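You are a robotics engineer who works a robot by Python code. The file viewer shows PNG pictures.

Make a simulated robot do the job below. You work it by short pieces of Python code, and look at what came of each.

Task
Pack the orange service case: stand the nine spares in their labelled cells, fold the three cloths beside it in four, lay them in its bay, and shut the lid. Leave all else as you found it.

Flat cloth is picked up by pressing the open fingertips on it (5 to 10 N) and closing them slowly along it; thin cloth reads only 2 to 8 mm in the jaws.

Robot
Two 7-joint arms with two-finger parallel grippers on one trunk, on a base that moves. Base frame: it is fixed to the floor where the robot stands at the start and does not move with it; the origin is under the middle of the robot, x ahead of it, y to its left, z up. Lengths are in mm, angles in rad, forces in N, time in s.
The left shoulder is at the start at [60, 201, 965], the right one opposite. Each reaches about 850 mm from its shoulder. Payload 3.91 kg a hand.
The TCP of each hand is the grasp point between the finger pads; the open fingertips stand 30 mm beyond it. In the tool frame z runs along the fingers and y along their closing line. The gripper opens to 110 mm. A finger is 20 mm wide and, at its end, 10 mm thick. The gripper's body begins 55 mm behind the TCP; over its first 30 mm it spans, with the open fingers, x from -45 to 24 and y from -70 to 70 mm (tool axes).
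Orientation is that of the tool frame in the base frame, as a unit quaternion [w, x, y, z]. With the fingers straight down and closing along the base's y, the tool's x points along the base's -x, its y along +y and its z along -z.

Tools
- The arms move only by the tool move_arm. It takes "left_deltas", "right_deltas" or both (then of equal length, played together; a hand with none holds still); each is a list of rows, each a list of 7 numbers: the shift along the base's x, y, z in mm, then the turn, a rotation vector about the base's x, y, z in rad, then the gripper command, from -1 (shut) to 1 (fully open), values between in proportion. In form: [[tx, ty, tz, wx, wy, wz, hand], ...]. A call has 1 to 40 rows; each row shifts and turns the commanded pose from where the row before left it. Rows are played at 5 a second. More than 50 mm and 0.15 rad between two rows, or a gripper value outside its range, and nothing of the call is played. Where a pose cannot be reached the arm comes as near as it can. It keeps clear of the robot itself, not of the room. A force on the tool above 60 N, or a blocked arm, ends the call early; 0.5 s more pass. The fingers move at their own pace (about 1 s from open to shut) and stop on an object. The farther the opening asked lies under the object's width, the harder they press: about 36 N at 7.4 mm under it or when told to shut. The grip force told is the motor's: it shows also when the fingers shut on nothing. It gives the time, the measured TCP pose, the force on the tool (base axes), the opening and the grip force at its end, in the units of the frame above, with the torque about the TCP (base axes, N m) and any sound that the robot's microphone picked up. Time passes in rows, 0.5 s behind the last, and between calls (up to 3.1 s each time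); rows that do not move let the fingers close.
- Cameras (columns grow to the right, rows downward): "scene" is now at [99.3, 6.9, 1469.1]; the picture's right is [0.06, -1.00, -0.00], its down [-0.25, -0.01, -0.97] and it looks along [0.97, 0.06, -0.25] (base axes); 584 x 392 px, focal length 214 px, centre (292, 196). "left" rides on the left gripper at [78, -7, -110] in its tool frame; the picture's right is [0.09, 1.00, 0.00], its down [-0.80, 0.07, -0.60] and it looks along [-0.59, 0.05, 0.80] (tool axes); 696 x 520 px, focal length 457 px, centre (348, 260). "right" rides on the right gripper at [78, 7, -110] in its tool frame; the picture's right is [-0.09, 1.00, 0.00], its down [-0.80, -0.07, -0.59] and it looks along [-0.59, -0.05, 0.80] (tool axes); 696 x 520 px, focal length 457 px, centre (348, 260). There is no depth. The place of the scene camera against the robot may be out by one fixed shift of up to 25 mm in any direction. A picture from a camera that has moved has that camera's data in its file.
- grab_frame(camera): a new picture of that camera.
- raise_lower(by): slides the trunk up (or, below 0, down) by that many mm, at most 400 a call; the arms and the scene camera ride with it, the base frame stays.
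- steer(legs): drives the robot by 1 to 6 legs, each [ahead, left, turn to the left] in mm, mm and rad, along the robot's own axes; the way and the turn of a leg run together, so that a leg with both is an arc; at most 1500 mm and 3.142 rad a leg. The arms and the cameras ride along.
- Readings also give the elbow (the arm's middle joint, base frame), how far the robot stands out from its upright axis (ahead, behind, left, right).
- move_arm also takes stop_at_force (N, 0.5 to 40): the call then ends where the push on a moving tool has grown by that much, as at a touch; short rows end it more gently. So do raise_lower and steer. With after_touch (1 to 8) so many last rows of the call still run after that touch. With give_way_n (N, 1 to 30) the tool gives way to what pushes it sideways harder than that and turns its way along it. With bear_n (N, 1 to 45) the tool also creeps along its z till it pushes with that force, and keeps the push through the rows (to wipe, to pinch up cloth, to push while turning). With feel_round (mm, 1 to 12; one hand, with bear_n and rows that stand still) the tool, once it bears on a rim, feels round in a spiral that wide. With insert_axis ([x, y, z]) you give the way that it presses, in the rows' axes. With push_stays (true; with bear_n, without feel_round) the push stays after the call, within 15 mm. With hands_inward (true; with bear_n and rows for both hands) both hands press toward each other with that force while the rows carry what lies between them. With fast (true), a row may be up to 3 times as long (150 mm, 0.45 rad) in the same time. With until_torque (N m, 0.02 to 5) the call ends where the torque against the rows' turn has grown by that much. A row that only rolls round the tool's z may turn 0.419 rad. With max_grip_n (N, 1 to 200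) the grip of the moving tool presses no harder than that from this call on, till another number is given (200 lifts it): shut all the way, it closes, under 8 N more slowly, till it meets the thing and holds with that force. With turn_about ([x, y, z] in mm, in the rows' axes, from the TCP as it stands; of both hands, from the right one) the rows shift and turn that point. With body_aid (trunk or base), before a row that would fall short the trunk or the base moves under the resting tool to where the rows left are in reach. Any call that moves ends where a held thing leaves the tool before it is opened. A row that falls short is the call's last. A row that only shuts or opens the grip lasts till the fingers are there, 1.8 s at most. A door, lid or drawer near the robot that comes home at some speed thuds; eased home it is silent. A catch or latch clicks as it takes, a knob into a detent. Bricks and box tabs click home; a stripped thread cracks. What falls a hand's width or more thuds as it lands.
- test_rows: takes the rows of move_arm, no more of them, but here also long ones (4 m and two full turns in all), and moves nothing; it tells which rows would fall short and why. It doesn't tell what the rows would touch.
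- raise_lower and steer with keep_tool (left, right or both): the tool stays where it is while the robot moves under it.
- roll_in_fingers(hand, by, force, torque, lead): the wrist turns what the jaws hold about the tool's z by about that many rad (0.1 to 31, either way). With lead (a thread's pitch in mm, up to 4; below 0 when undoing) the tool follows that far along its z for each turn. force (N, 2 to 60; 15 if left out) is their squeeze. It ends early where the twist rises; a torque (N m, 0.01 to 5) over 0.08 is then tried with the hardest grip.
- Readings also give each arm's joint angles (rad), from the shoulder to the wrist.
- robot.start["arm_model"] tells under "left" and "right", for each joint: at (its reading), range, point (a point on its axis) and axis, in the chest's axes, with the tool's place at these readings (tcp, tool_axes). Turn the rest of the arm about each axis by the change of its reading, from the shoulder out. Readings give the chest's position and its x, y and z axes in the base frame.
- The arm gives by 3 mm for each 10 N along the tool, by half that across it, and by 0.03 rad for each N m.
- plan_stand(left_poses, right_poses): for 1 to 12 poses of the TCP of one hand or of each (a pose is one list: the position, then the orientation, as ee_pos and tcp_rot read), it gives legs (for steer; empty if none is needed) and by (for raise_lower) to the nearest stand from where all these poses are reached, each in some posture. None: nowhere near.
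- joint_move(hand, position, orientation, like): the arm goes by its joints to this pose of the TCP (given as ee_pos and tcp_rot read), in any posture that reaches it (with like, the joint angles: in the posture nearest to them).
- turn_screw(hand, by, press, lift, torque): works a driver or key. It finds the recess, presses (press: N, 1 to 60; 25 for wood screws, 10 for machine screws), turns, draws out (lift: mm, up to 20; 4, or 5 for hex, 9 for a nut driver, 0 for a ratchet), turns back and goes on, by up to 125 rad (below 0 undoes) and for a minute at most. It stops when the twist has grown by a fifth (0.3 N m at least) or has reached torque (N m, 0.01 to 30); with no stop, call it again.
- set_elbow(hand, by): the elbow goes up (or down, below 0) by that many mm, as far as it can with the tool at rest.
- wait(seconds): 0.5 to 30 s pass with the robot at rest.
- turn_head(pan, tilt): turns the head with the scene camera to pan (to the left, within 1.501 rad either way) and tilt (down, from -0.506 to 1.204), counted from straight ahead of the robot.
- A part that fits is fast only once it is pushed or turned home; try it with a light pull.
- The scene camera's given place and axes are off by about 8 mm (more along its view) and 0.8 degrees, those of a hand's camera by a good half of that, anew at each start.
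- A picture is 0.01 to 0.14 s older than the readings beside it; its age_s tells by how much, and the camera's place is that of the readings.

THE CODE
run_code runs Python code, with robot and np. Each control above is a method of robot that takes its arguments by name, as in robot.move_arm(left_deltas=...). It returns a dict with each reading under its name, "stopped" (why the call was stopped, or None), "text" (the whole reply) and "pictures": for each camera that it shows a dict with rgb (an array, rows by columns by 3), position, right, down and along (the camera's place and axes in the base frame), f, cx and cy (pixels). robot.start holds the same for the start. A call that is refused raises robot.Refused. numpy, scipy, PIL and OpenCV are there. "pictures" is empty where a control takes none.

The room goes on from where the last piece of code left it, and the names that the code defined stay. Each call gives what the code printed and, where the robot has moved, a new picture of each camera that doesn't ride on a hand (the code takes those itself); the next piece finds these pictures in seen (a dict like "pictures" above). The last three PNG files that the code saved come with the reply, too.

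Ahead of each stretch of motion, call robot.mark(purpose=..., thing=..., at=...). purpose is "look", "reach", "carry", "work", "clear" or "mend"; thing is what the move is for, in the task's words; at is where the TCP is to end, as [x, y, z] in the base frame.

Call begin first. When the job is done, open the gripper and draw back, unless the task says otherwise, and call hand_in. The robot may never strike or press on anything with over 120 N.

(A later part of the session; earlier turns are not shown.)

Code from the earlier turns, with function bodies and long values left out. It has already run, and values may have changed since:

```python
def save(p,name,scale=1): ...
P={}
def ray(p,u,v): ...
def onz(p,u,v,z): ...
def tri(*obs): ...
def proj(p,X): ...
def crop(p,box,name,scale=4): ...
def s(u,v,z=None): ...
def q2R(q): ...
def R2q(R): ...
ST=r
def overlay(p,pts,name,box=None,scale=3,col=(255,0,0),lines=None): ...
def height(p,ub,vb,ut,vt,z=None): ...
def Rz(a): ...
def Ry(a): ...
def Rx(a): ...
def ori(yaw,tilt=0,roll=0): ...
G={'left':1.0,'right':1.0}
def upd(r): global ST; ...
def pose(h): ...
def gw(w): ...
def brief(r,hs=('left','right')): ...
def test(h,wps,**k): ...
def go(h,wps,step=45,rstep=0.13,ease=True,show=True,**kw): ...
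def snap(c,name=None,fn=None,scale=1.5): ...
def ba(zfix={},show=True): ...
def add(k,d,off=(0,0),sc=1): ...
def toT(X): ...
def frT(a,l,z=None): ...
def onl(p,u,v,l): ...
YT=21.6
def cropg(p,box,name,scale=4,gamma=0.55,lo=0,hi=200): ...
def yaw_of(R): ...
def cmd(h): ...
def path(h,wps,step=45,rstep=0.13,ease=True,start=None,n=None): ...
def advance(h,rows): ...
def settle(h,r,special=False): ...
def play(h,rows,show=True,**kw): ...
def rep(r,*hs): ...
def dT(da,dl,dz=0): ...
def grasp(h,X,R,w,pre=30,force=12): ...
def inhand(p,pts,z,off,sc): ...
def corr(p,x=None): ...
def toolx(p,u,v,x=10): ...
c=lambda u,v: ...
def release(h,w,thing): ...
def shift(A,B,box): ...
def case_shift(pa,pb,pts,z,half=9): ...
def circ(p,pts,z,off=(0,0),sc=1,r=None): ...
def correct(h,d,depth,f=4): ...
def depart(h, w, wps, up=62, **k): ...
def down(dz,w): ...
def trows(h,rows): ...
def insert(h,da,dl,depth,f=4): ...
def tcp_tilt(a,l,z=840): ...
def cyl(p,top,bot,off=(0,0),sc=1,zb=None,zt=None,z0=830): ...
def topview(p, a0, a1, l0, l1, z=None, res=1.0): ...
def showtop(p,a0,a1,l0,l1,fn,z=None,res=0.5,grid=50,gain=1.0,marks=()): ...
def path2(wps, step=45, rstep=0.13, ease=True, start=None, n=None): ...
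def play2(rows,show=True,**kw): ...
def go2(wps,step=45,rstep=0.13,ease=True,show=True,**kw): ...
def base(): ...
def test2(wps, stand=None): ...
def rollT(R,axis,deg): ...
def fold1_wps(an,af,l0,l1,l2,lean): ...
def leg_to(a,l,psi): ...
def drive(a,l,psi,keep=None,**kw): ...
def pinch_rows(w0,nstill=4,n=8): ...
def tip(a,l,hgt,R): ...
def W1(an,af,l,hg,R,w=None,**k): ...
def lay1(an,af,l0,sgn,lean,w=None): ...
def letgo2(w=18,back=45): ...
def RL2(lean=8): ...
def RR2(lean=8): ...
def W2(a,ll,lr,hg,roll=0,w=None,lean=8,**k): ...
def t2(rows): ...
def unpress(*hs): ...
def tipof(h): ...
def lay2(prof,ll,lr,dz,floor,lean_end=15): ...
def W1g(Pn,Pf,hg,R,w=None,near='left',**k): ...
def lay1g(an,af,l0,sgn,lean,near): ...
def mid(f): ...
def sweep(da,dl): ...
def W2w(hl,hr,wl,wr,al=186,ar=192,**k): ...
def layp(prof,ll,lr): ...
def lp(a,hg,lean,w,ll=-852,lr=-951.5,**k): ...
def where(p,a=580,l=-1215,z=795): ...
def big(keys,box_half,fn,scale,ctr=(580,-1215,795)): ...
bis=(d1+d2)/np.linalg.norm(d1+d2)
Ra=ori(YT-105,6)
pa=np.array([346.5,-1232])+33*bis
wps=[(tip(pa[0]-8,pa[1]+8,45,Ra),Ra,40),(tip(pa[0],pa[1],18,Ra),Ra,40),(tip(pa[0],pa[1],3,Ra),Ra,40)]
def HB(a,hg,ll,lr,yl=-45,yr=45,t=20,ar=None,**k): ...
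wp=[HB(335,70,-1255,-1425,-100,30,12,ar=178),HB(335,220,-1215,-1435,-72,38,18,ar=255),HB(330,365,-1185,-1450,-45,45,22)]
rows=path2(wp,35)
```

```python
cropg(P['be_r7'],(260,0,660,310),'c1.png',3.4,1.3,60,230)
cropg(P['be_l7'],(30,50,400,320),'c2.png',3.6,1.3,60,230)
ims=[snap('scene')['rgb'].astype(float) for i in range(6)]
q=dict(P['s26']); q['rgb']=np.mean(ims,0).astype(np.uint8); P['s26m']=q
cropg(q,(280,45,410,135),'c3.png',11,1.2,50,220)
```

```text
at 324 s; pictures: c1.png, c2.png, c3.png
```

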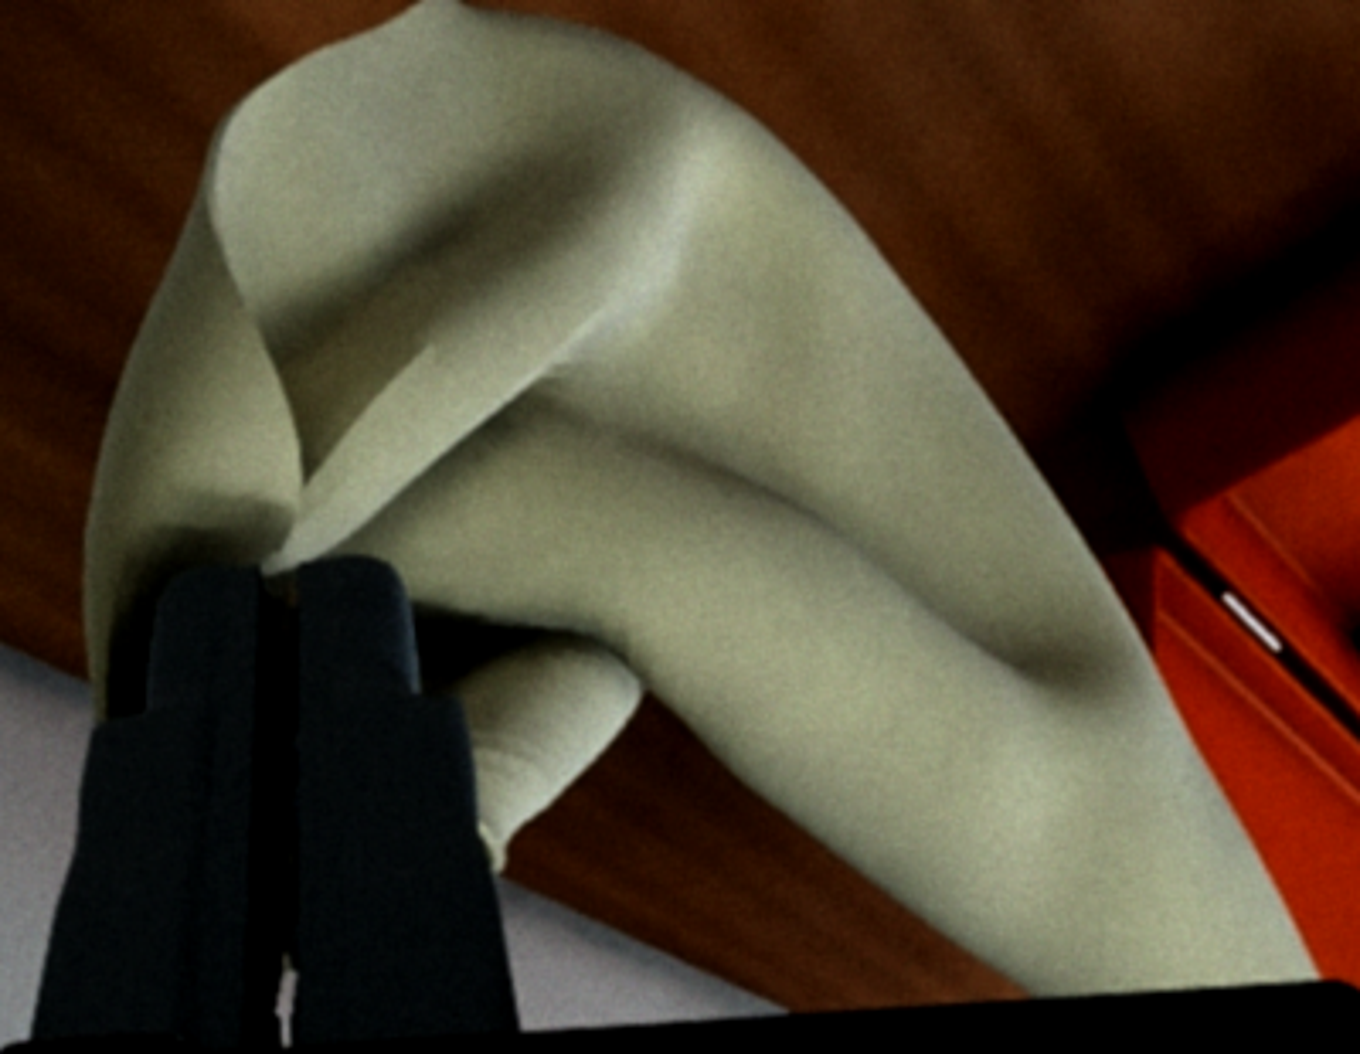

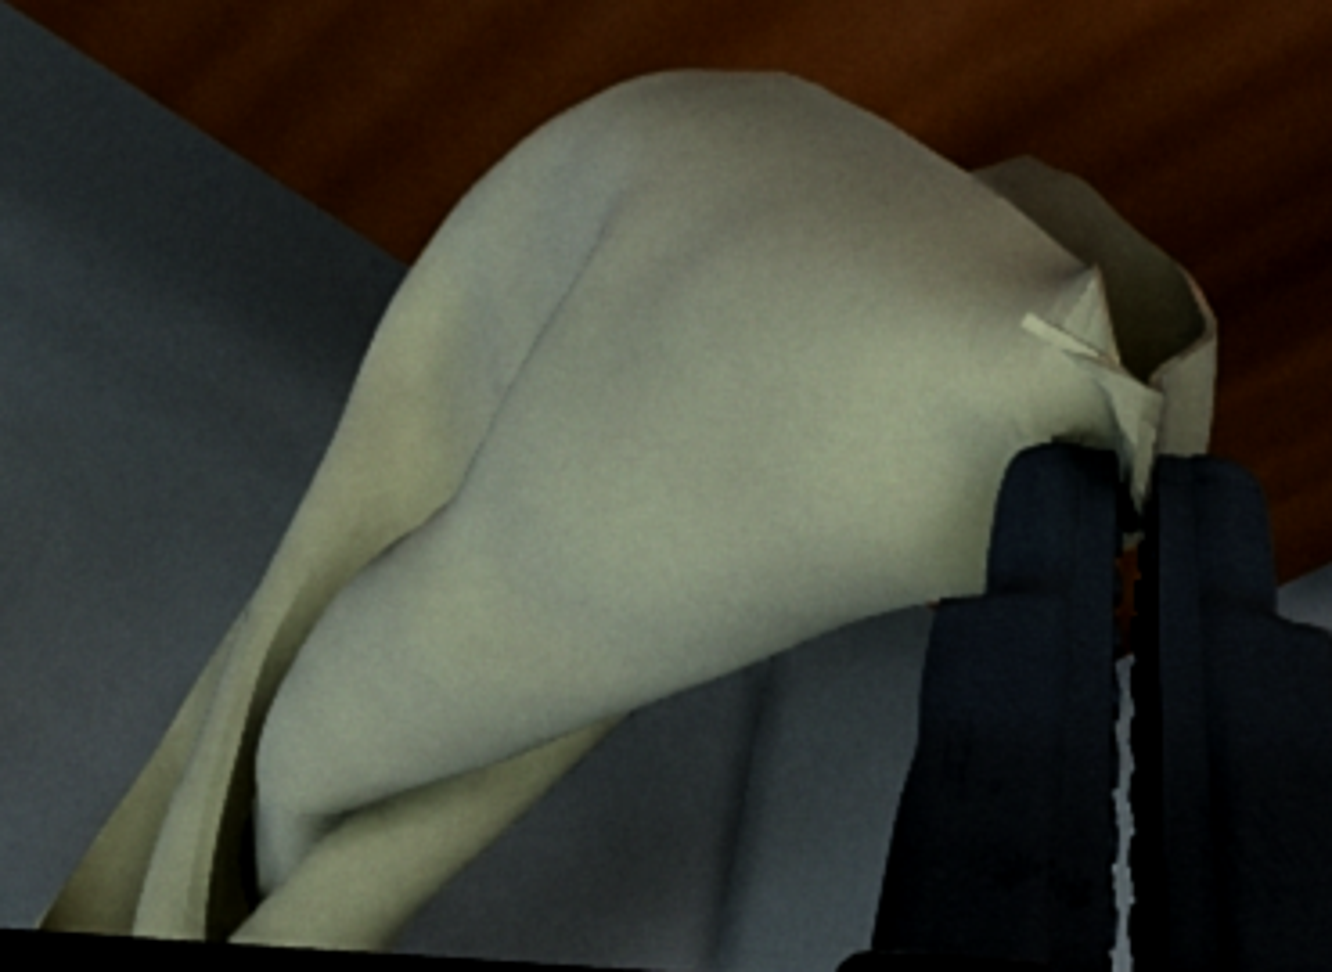

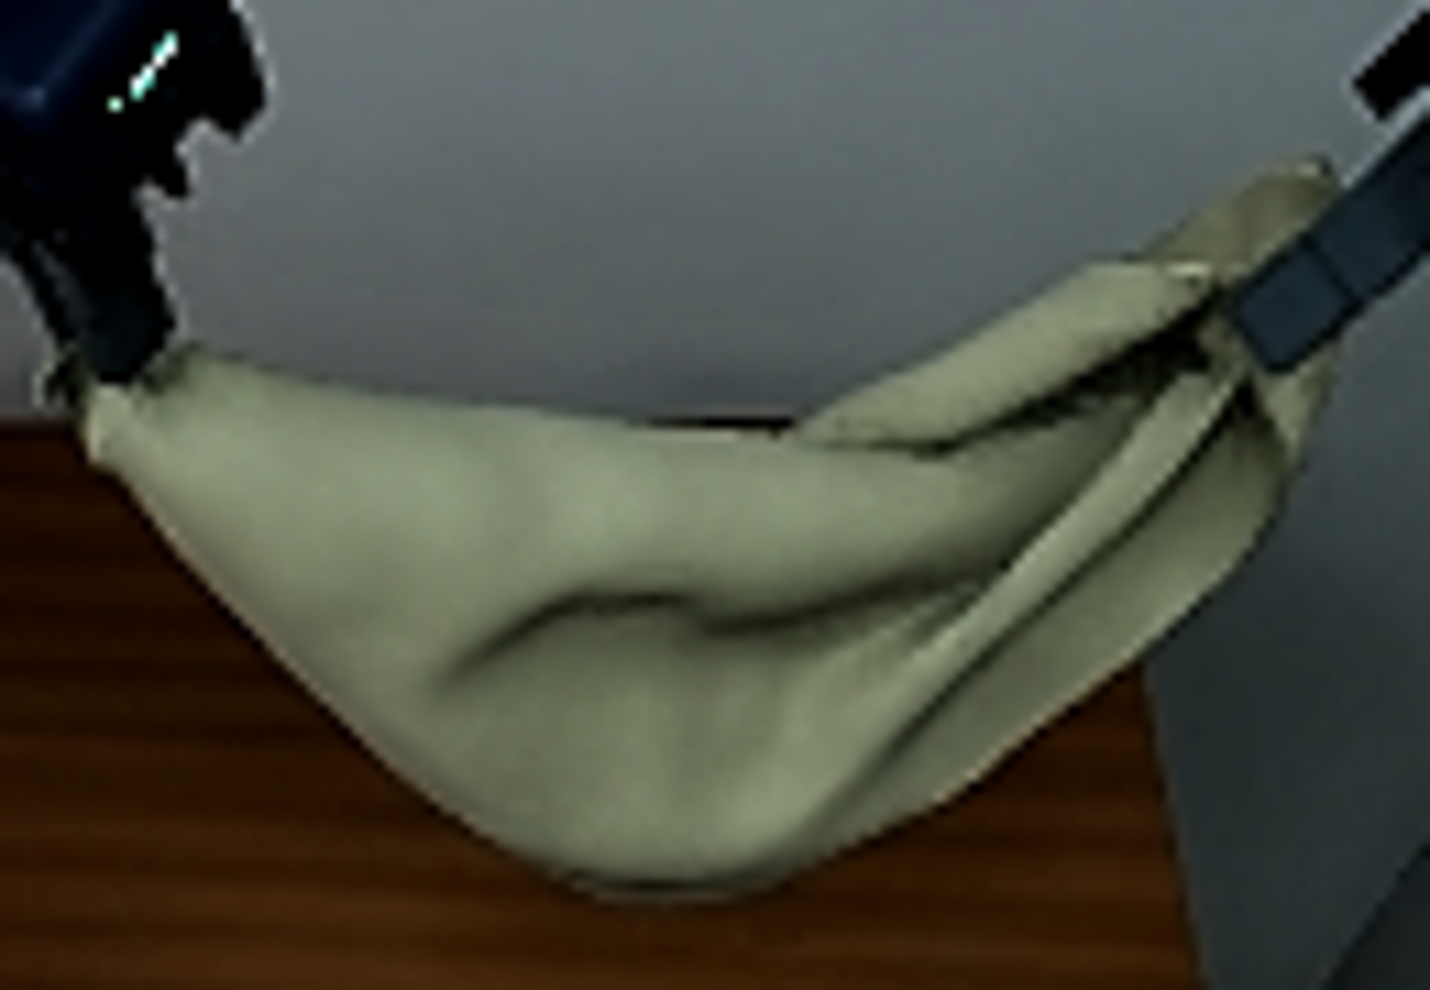

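```python
A_=ori(YT-45,28); B_=ori(YT+55,22)
wp=[dict(left=(tip(330,-1200,385,ori(YT-45,23)),ori(YT-45,23)),right=(tip(315,-1462,372,ori(YT+45,22)),ori(YT+45,22),45),step=12),
    dict(left=(tip(330,-1275,462,A_),A_),right=(tip(215,-1470,290,B_),B_,60),step=35)]
rows=path2(wp,35); print(t2(rows),len(rows['left']))
robot.mark(purpose='mend',thing='beige cloth',at=list(map(float,wp[-1]['left'][0])))
r=play2(rows)
snap('scene','s27'); cropg(P['s27'],(220,0,420,180),'c2.png',6,1.0,20,220); snap('right','be_r8','gr.png',1.3); snap('left','be_l8','gl.png',1.3)
```

```text
every row is in reach 7
left t 326.3 T [  319.1 -1266.1  1269.5] err [-0.5 -1.3 -0.5] rot [ 0.3 -0.1 -0.1] yawT -45.1 F [-0.1, -0.2, -0.4] w 1.9 g 36.2 stopped None
right t 326.3 T [  209.8 -1480.8  1100.1] err [ 1.8 -1.   0.8] rot [0.2 0.2 0.2] yawT 55.2 F [0.3, -0.2, 0.3] w 61.1 g 0.0 stopped None
at 327 s; pictures: scene, c2.png, gr.png, gl.png
```

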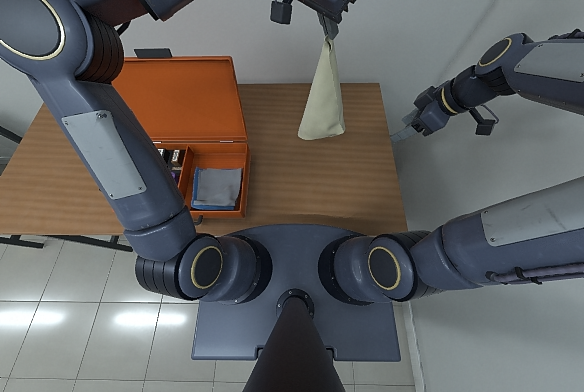

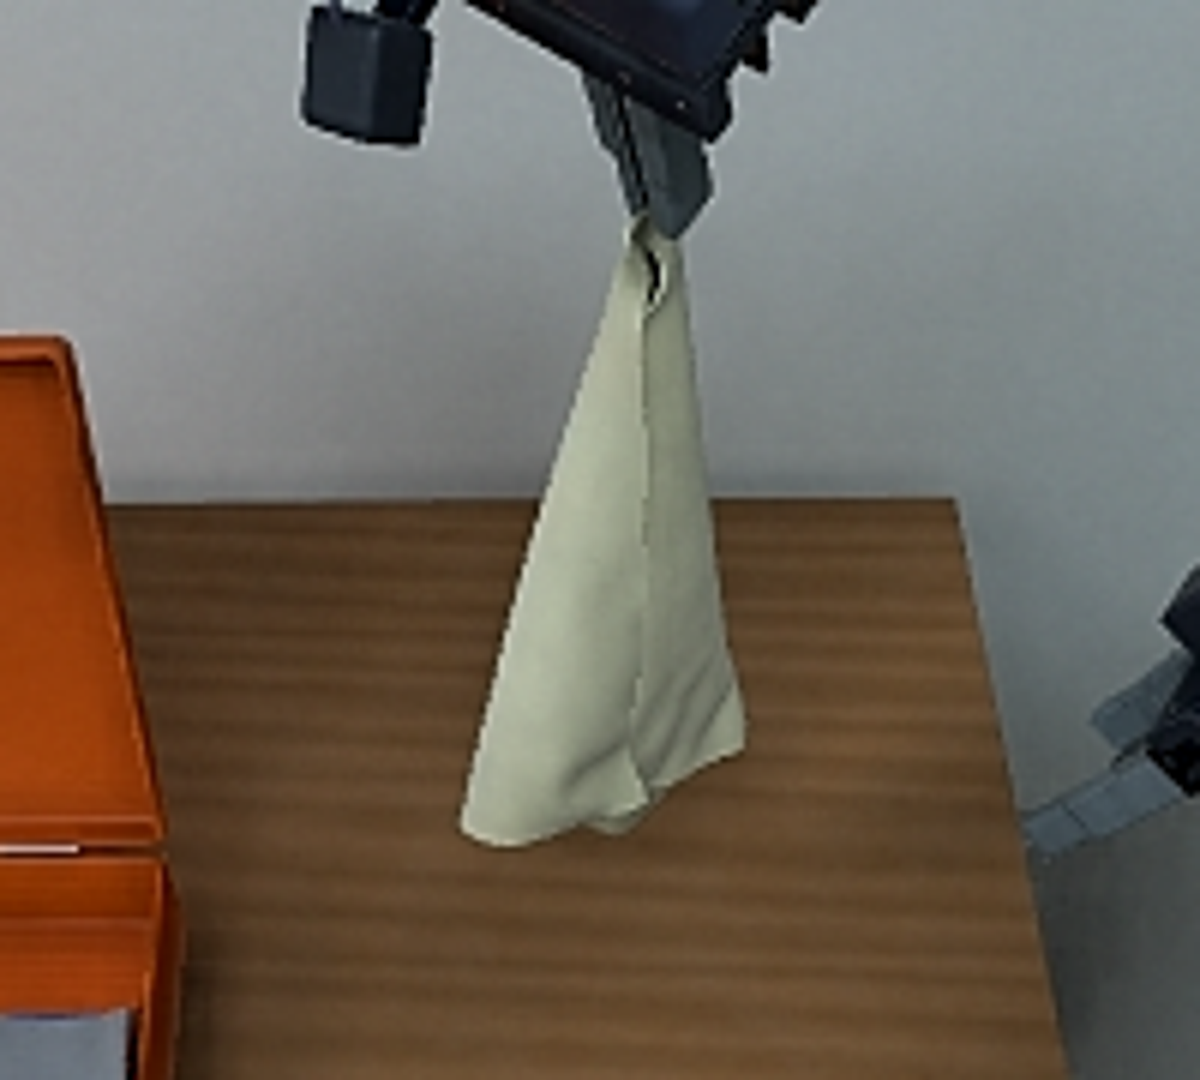

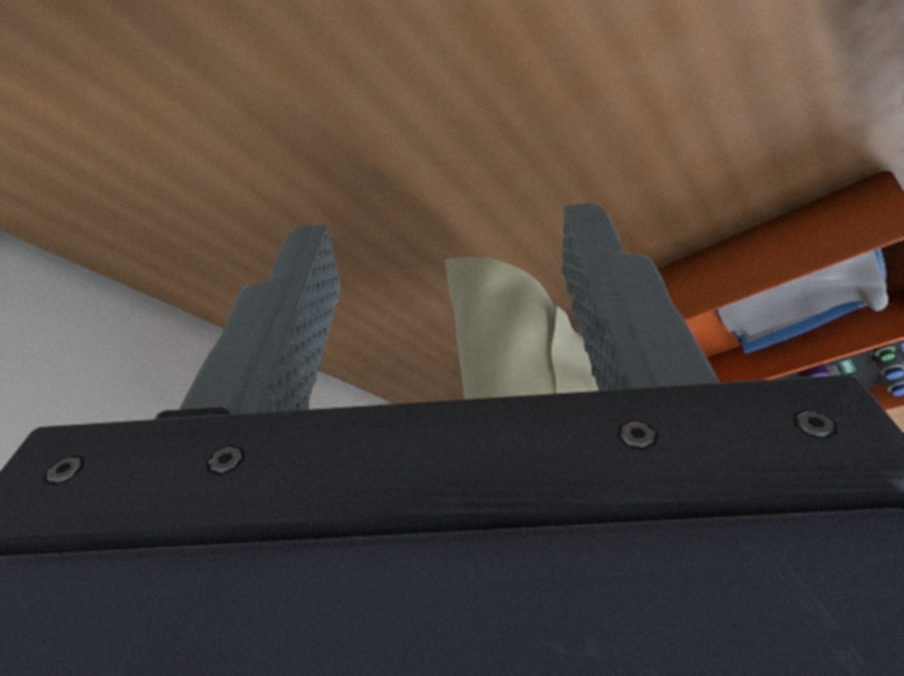

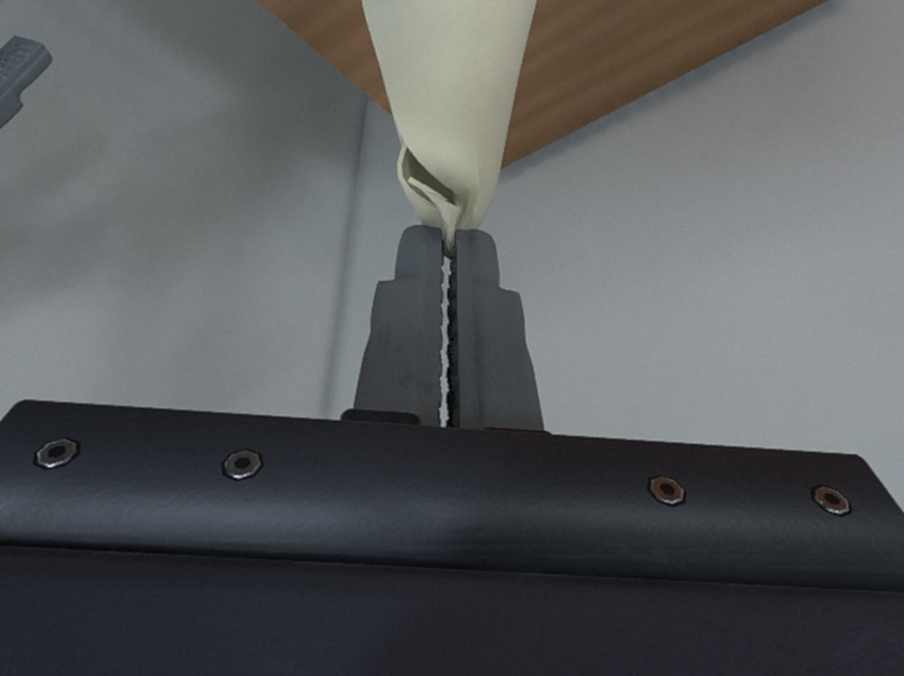

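```python
ims=[snap('scene','s28')['rgb'].astype(float) for i in range(3)]
q=P['s28']; print([np.abs(ims[i][40:150,290:350]-ims[2][40:150,290:350]).mean().round(2) for i in range(2)])
cropg(q,(285,85,360,150),'c2.png',14,1.2,50,220)
r8=snap('right','be_r9'); cropg(r8,(320,180,480,320),'c1.png',7,1.1,30,220)
```

```text
[np.float64(1.78), np.float64(1.06)]
at 330 s; pictures: c2.png, c1.png
```

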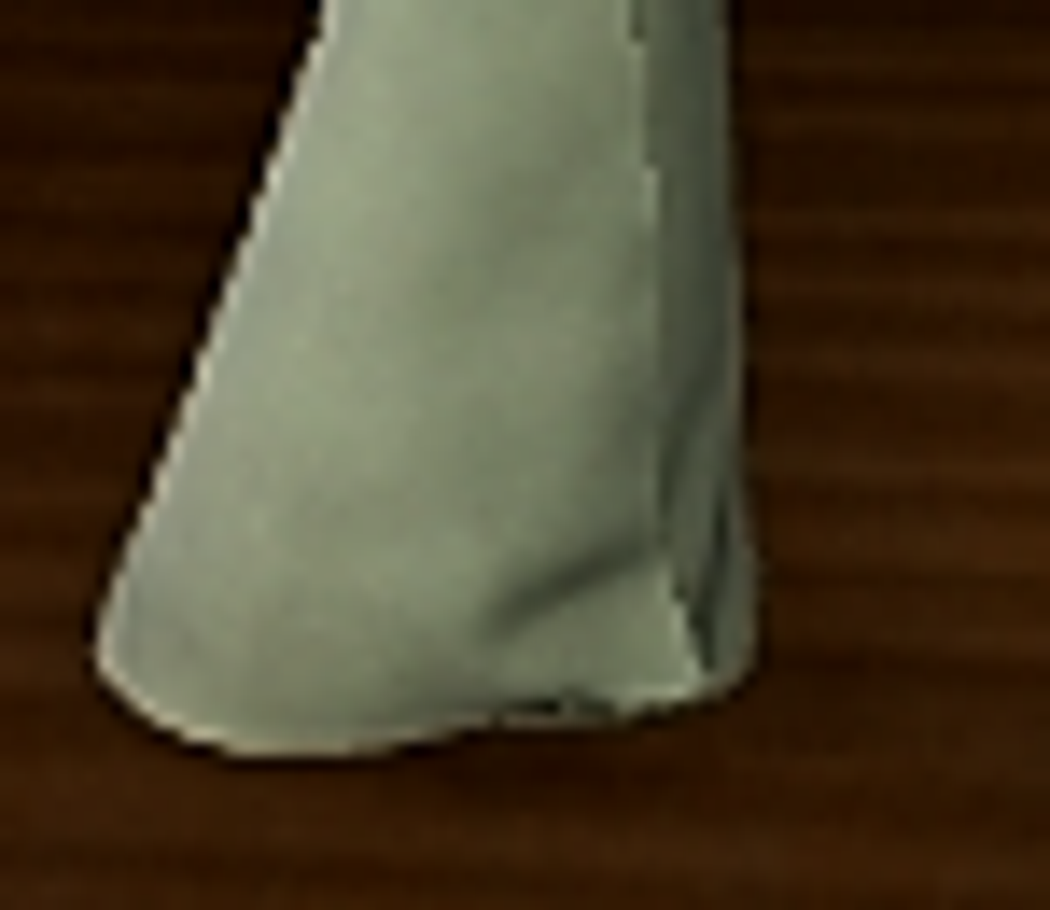

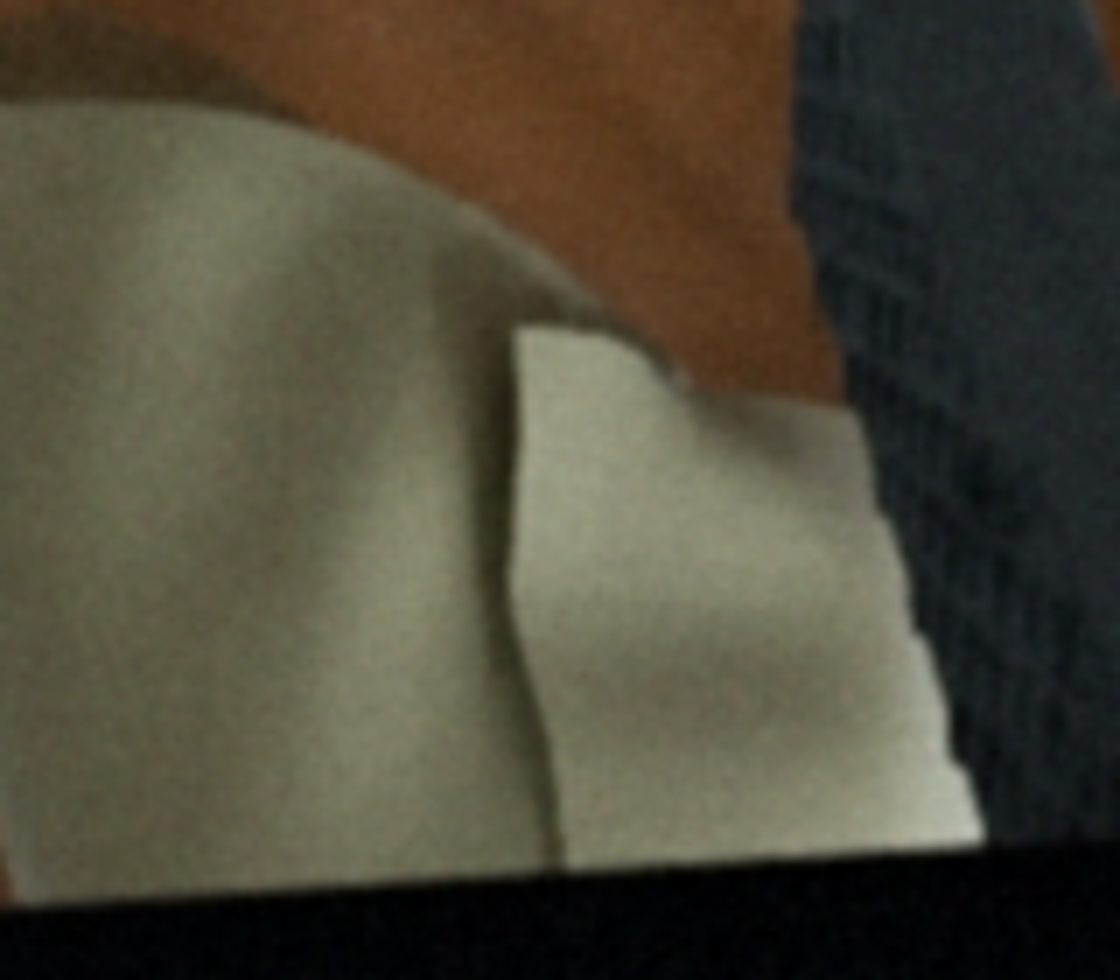

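```python
q=snap('scene','s29'); r9=snap('right','be_r10')
print(np.abs(r9['rgb'][180:310,300:450].astype(float)-P['be_r9']['rgb'][180:310,300:450]).mean())
cropg(q,(285,85,360,150),'c2.png',14,1.2,50,220); cropg(r9,(260,160,480,320),'c1.png',6,1.0,30,220)
X,e=tri((P['s28'],285+705/14,85+690/14),(P['be_r9'],320+515/7,180+325/7)); print('D',toT(X),e, np.linalg.norm(X-tipof('left')))
print(toT(tipof('left')))
```

```text
2.478871794871795
D [  281.1 -1334.1   979.7] [0.4, 0.4] 274.7147183893632
[  330.  -1275.   1243.5]
at 333 s; pictures: c2.png, c1.png
```

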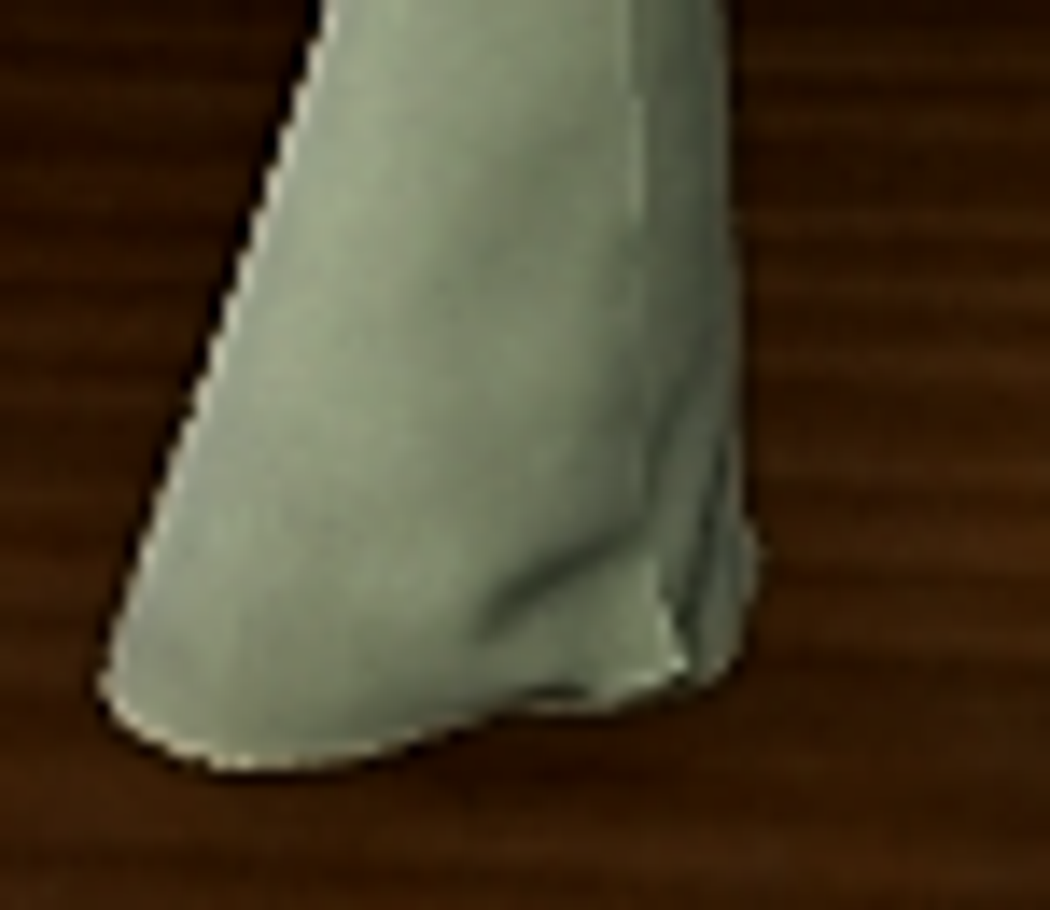

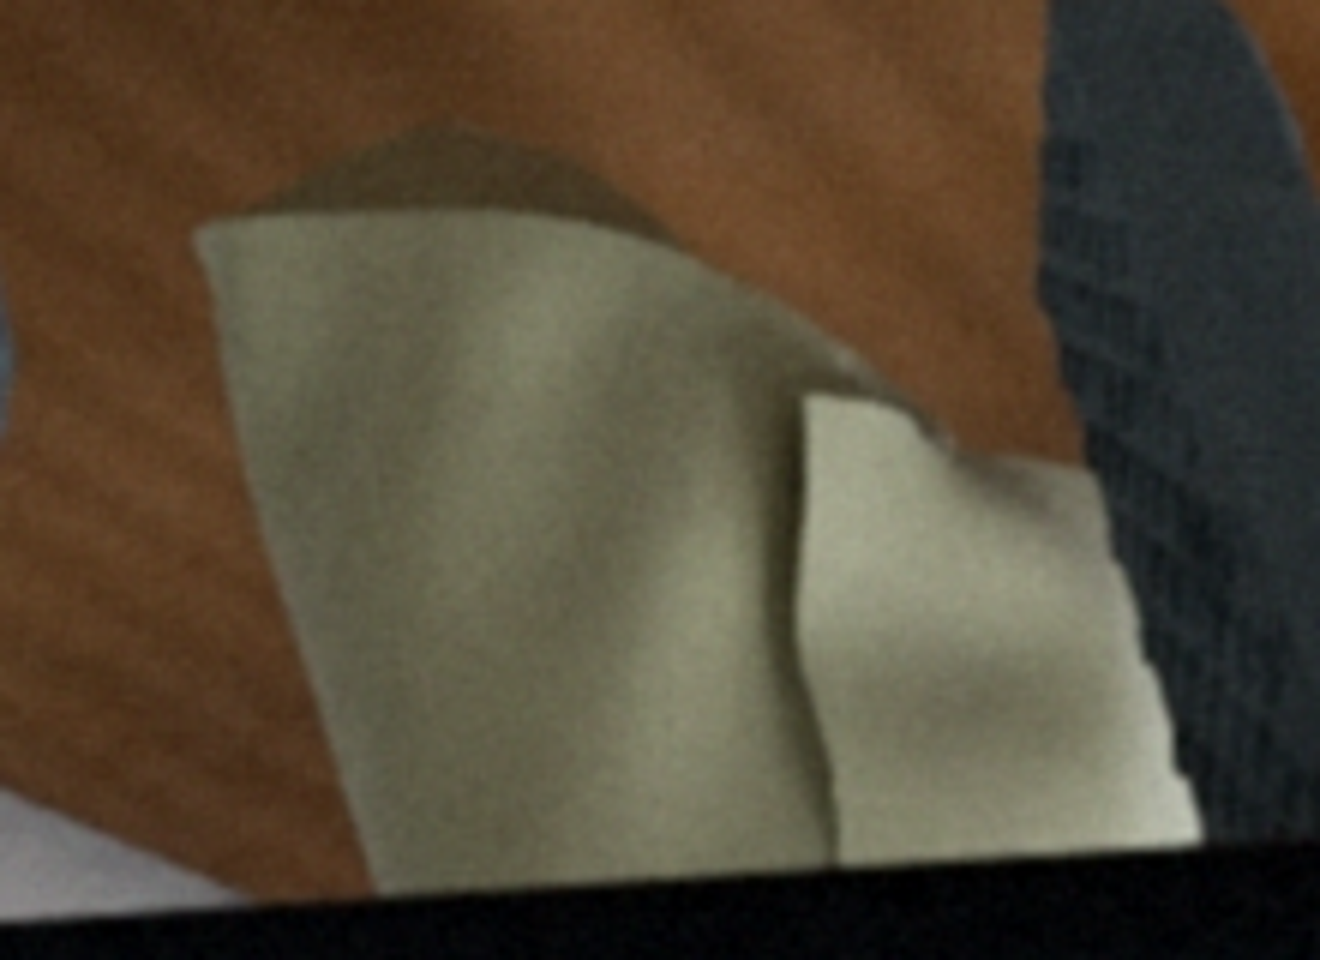

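```python
q=P['s29']; r9=P['be_r10']
def T(s,rr):
    X,e=tri((q,285+s[0]/14,85+s[1]/14),(r9,260+rr[0]/6,160+rr[1]/6)); return toT(X),e
print('D',T((685,668),(805,395)))
print('kink',T((590,695),(955,452)))
print('bend',T((650,545),(797,615)))
print('Bwrap tip',T((762,560),(197,236)))
def epi(s,Ls=(250,270,290,310,330,350)):
    o,d=ray(q,285+s[0]/14,85+s[1]/14)
    out=[]
    for z in (1040,1010,980,950,920,890):
        X=o+d*(z-o[2])/d[2]; u,v=proj(r9,X)[:2]; out.append((tuple(toT(X).round(0)),round((u-260)*6),round((v-160)*6)))
    return out
for s in [(620,705),(520,712),(730,670),(400,745)]:
    print(s,[ (tuple(map(int,a)),u,v) for a,u,v in epi(s)])
Rg=ori(YT+90,80)
for yaw in (90,105):
    Rg=ori(YT+yaw,80); wps=[(frT(281,-1385,992)-30*Rg[:,2],Rg,36)]
    print(test('right',wps))
print(ST['right_joints'] if 'right_joints' in ST else [k for k in ST if 'joint' in k])
```

```text
D (array([  285.2, -1330.1,   977.8]), [3.1, 3.1])
kink (array([  277.2, -1307.9,   978.8]), [3.0, 3.0])
bend (array([  298. , -1318.7,  1001. ]), [4.9, 4.9])
Bwrap tip (array([  358. , -1363. ,   930.3]), [0.7, 0.7])
(620, 705) [((232, -1302, 1040), 1389, 801), ((255, -1308, 1010), 1134, 617), ((277, -1314, 980), 913, 458), ((300, -1321, 950), 720, 320), ((323, -1327, 920), 551, 198), ((345, -1333, 890), 400, 89)]
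(520, 712) [((230, -1282, 1040), 1479, 855), ((253, -1287, 1010), 1232, 678), ((275, -1292, 980), 1019, 525), ((298, -1297, 950), 832, 390), ((320, -1302, 920), 668, 272), ((343, -1307, 890), 522, 167)]
(730, 670) [((240, -1325, 1040), 1220, 754), ((264, -1332, 1010), 958, 565), ((287, -1340, 980), 732, 401), ((310, -1348, 950), 535, 258), ((333, -1355, 920), 362, 133), ((356, -1363, 890), 208, 21)]
(400, 745) [((222, -1257, 1040), 1627, 900), ((244, -1261, 1010), 1387, 729), ((266, -1264, 980), 1179, 581), ((288, -1268, 950), 997, 451), ((311, -1272, 920), 837, 336), ((333, -1275, 890), 695, 234)]
every row is in reach
every row is in reach
['left_joint angles', 'right_joint angles', "left joints allow a turn about the tool's z of", "right joints allow a turn about the tool's z of"]
at 334 s; pictures: scene
```

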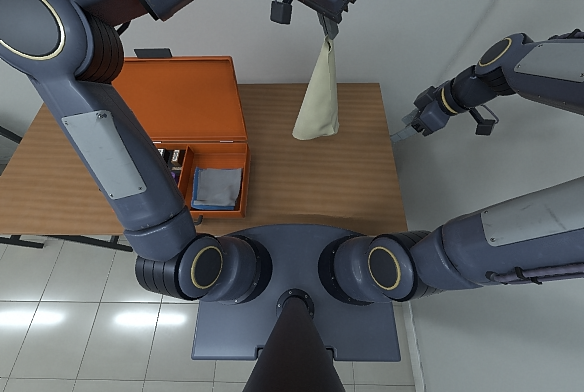

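```python
Rg=ori(YT+102,80)
wps=[(frT(291,-1383,994)-30*Rg[:,2],Rg,40)]
print(test('right',wps))
robot.mark(purpose='reach',thing='beige cloth',at=list(map(float,wps[-1][0])))
r=go('right',wps,step=35)
snap('scene','s30'); cropg(P['s30'],(280,60,420,180),'c2.png',8,1.0,30,220); snap('right','be_r11','gr.png',2)
```

```text
every row is in reach
right t 336.1 T [  298.  -1413.6  1000. ] err [ 1.4 -1.2  0.8] rot [0.3 0.2 0.2] yawT 102.2 F [-0.8, -0.6, 0.3] w 41.1 g 0.1 stopped None
at 336 s; pictures: scene, c2.png, gr.png
```

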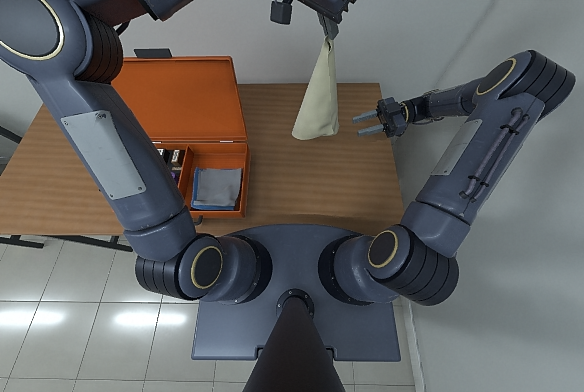

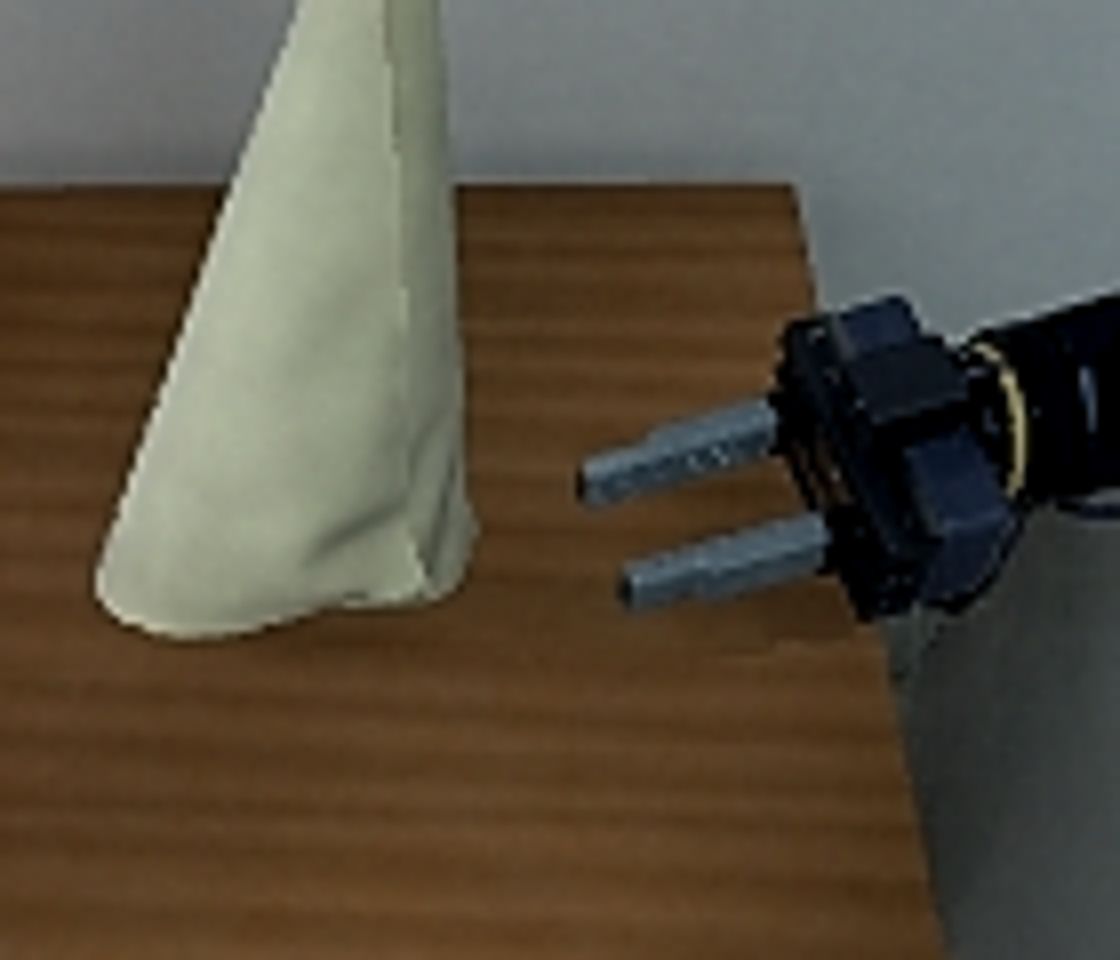

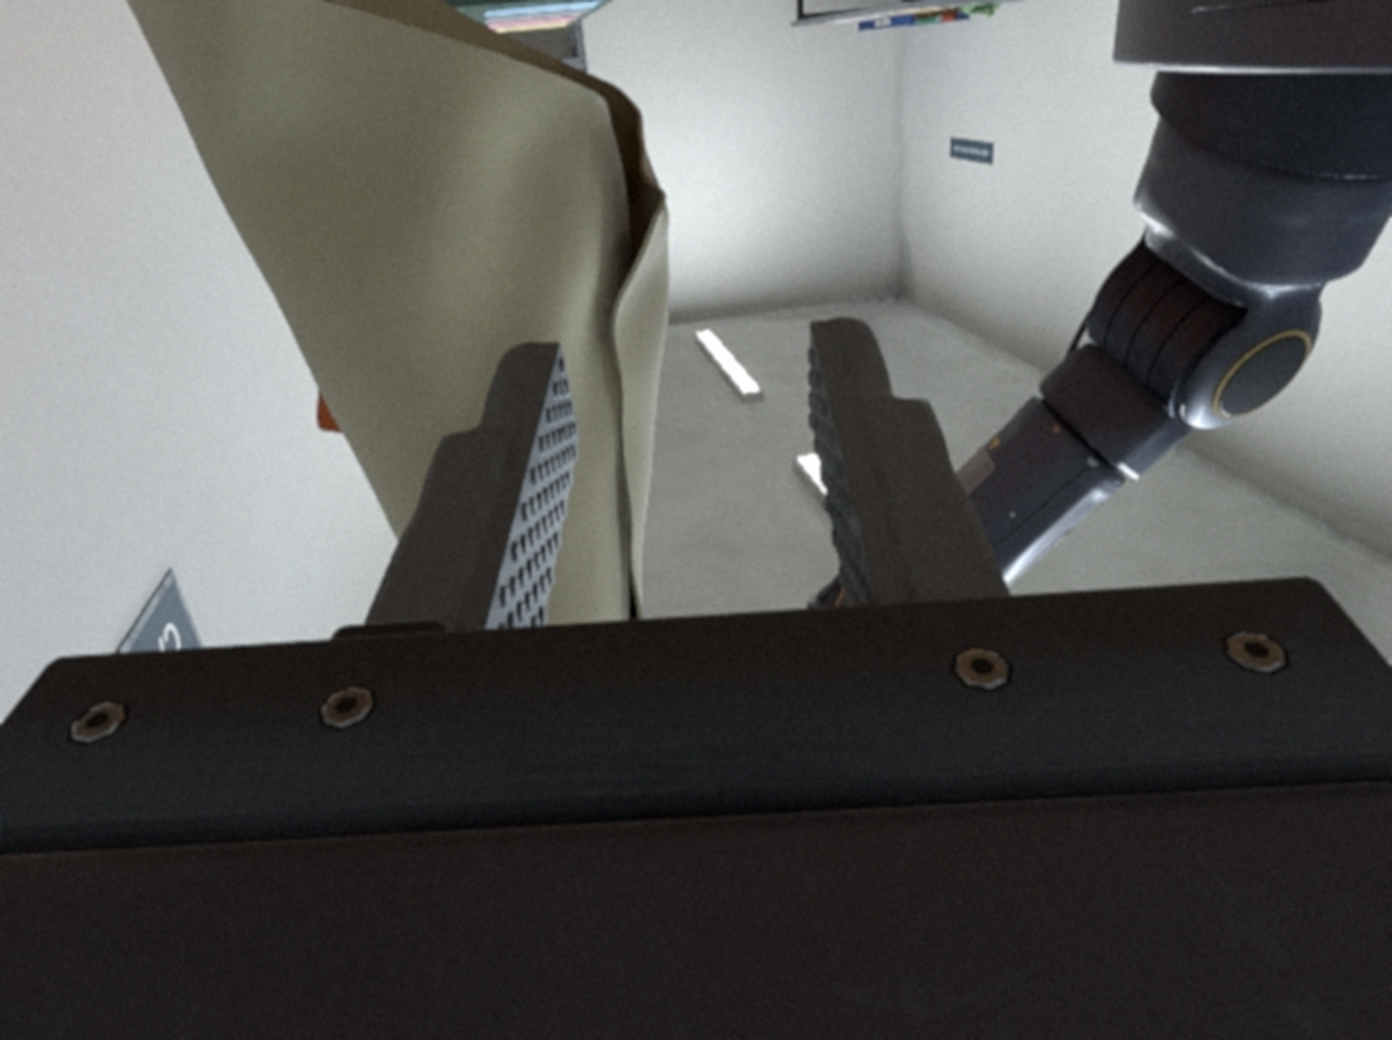

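```python
r11=snap('right','be_r12'); q=P['s30']
cropg(r11,(260,20,380,200),'c1.png',7,0.8,0,200)
X,e=tri((r11,665/2,207/2),(r9,260+805/6,160+395/6)); print('D r-r',toT(X),e); XD=X
X,e=tri((r11,665/2,207/2),(q,280+428/8,60+585/8)); print('D r-s',toT(X),e)
X,e=tri((r11,615/2,320/2),(r9,260+797/6,160+615/6)); print('bend',toT(X),e)
X,e=tri((r11,604/2,100/2),(r9,260+850/6,160+352/6)); print('wrap hem',toT(X),e)
print(toT(np.array(r11['position'])))
for nm,(u,v) in dict(w1=(604,100),w2=(622,170),w3=(630,230),w4=(625,280)).items():
    o,d=ray(r11,u/2,v/2); print(nm,[toT(o+d*t).round(0) for t in (170,190,210)])
```

```text
D r-r [  285.2 -1324.8   971.1] [0.8, 0.8]
D r-s [  288.2 -1330.    972. ] [3.4, 3.4]
bend [  297.2 -1314.9   995.8] [0.9, 0.9]
wrap hem [  292.5 -1300.8   948.6] [0.3, 0.3]
[  316.7 -1533.5   942.4]
w1 [array([  299., -1364.,   947.]), array([  297., -1345.,   948.]), array([  295., -1325.,   948.])]
w2 [array([  298., -1365.,   958.]), array([  296., -1346.,   960.]), array([  293., -1326.,   962.])]
w3 [array([  298., -1366.,   968.]), array([  295., -1347.,   971.]), array([  293., -1327.,   974.])]
w4 [array([  300., -1368.,   976.]), array([  298., -1348.,   980.]), array([  296., -1329.,   984.])]
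at 336 s; pictures: c1.png
```

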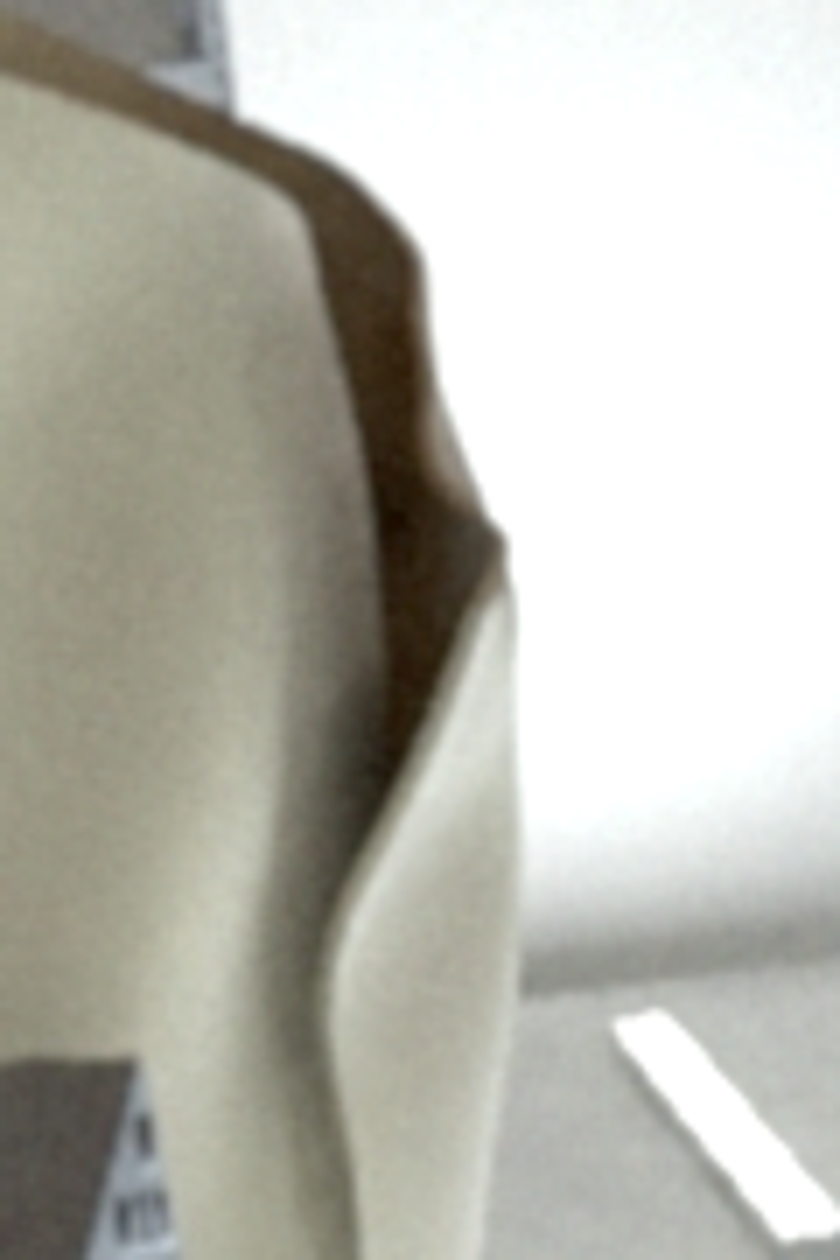

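```python
Rg2=rollT(ori(YT+108,80),'l',18)
ya=Rg2[:,1]*np.sign(Rg2[:,1]@dT(1,0,0))
W0=22
def Fp(a,l,z): return frT(a,l,z)-ya*W0/2-30*Rg2[:,2]
wps=[(Fp(296,-1345,978),Rg2,W0)]
rows=path('right',wps,step=15)
st=(wps[0][0],Rg2); G0=G['right']; G['right']=gw(W0)
wps2=[(Fp(292,-1326,977),Rg2,W0),(Fp(284,-1305,979),Rg2,W0)]
rows+=path('right',wps2,step=8,start=st,ease=False); G['right']=G0
print(len(rows),robot.test_rows(right_deltas=rows)['text'])
robot.mark(purpose='reach',thing='beige cloth',at=list(map(float,wps2[-1][0])))
r=play('right',rows)
snap('scene','s31'); cropg(P['s31'],(280,80,380,160),'c2.png',11,1.0,30,220); snap('right','be_r13'); cropg(P['be_r13'],(200,0,480,320),'c1.png',3.5,0.8,0,200)
```

```text
10 every row is in reach
right t 338.8 T [  285.5 -1338.4   984.8] err [ 1.7 -1.3  0.4] rot [ 0.2 -0.1 -0.2] yawT 108.7 F [-0.9, -0.7, 0.1] w 21.9 g 0.2 stopped None
at 339 s; pictures: scene, c2.png, c1.png
```

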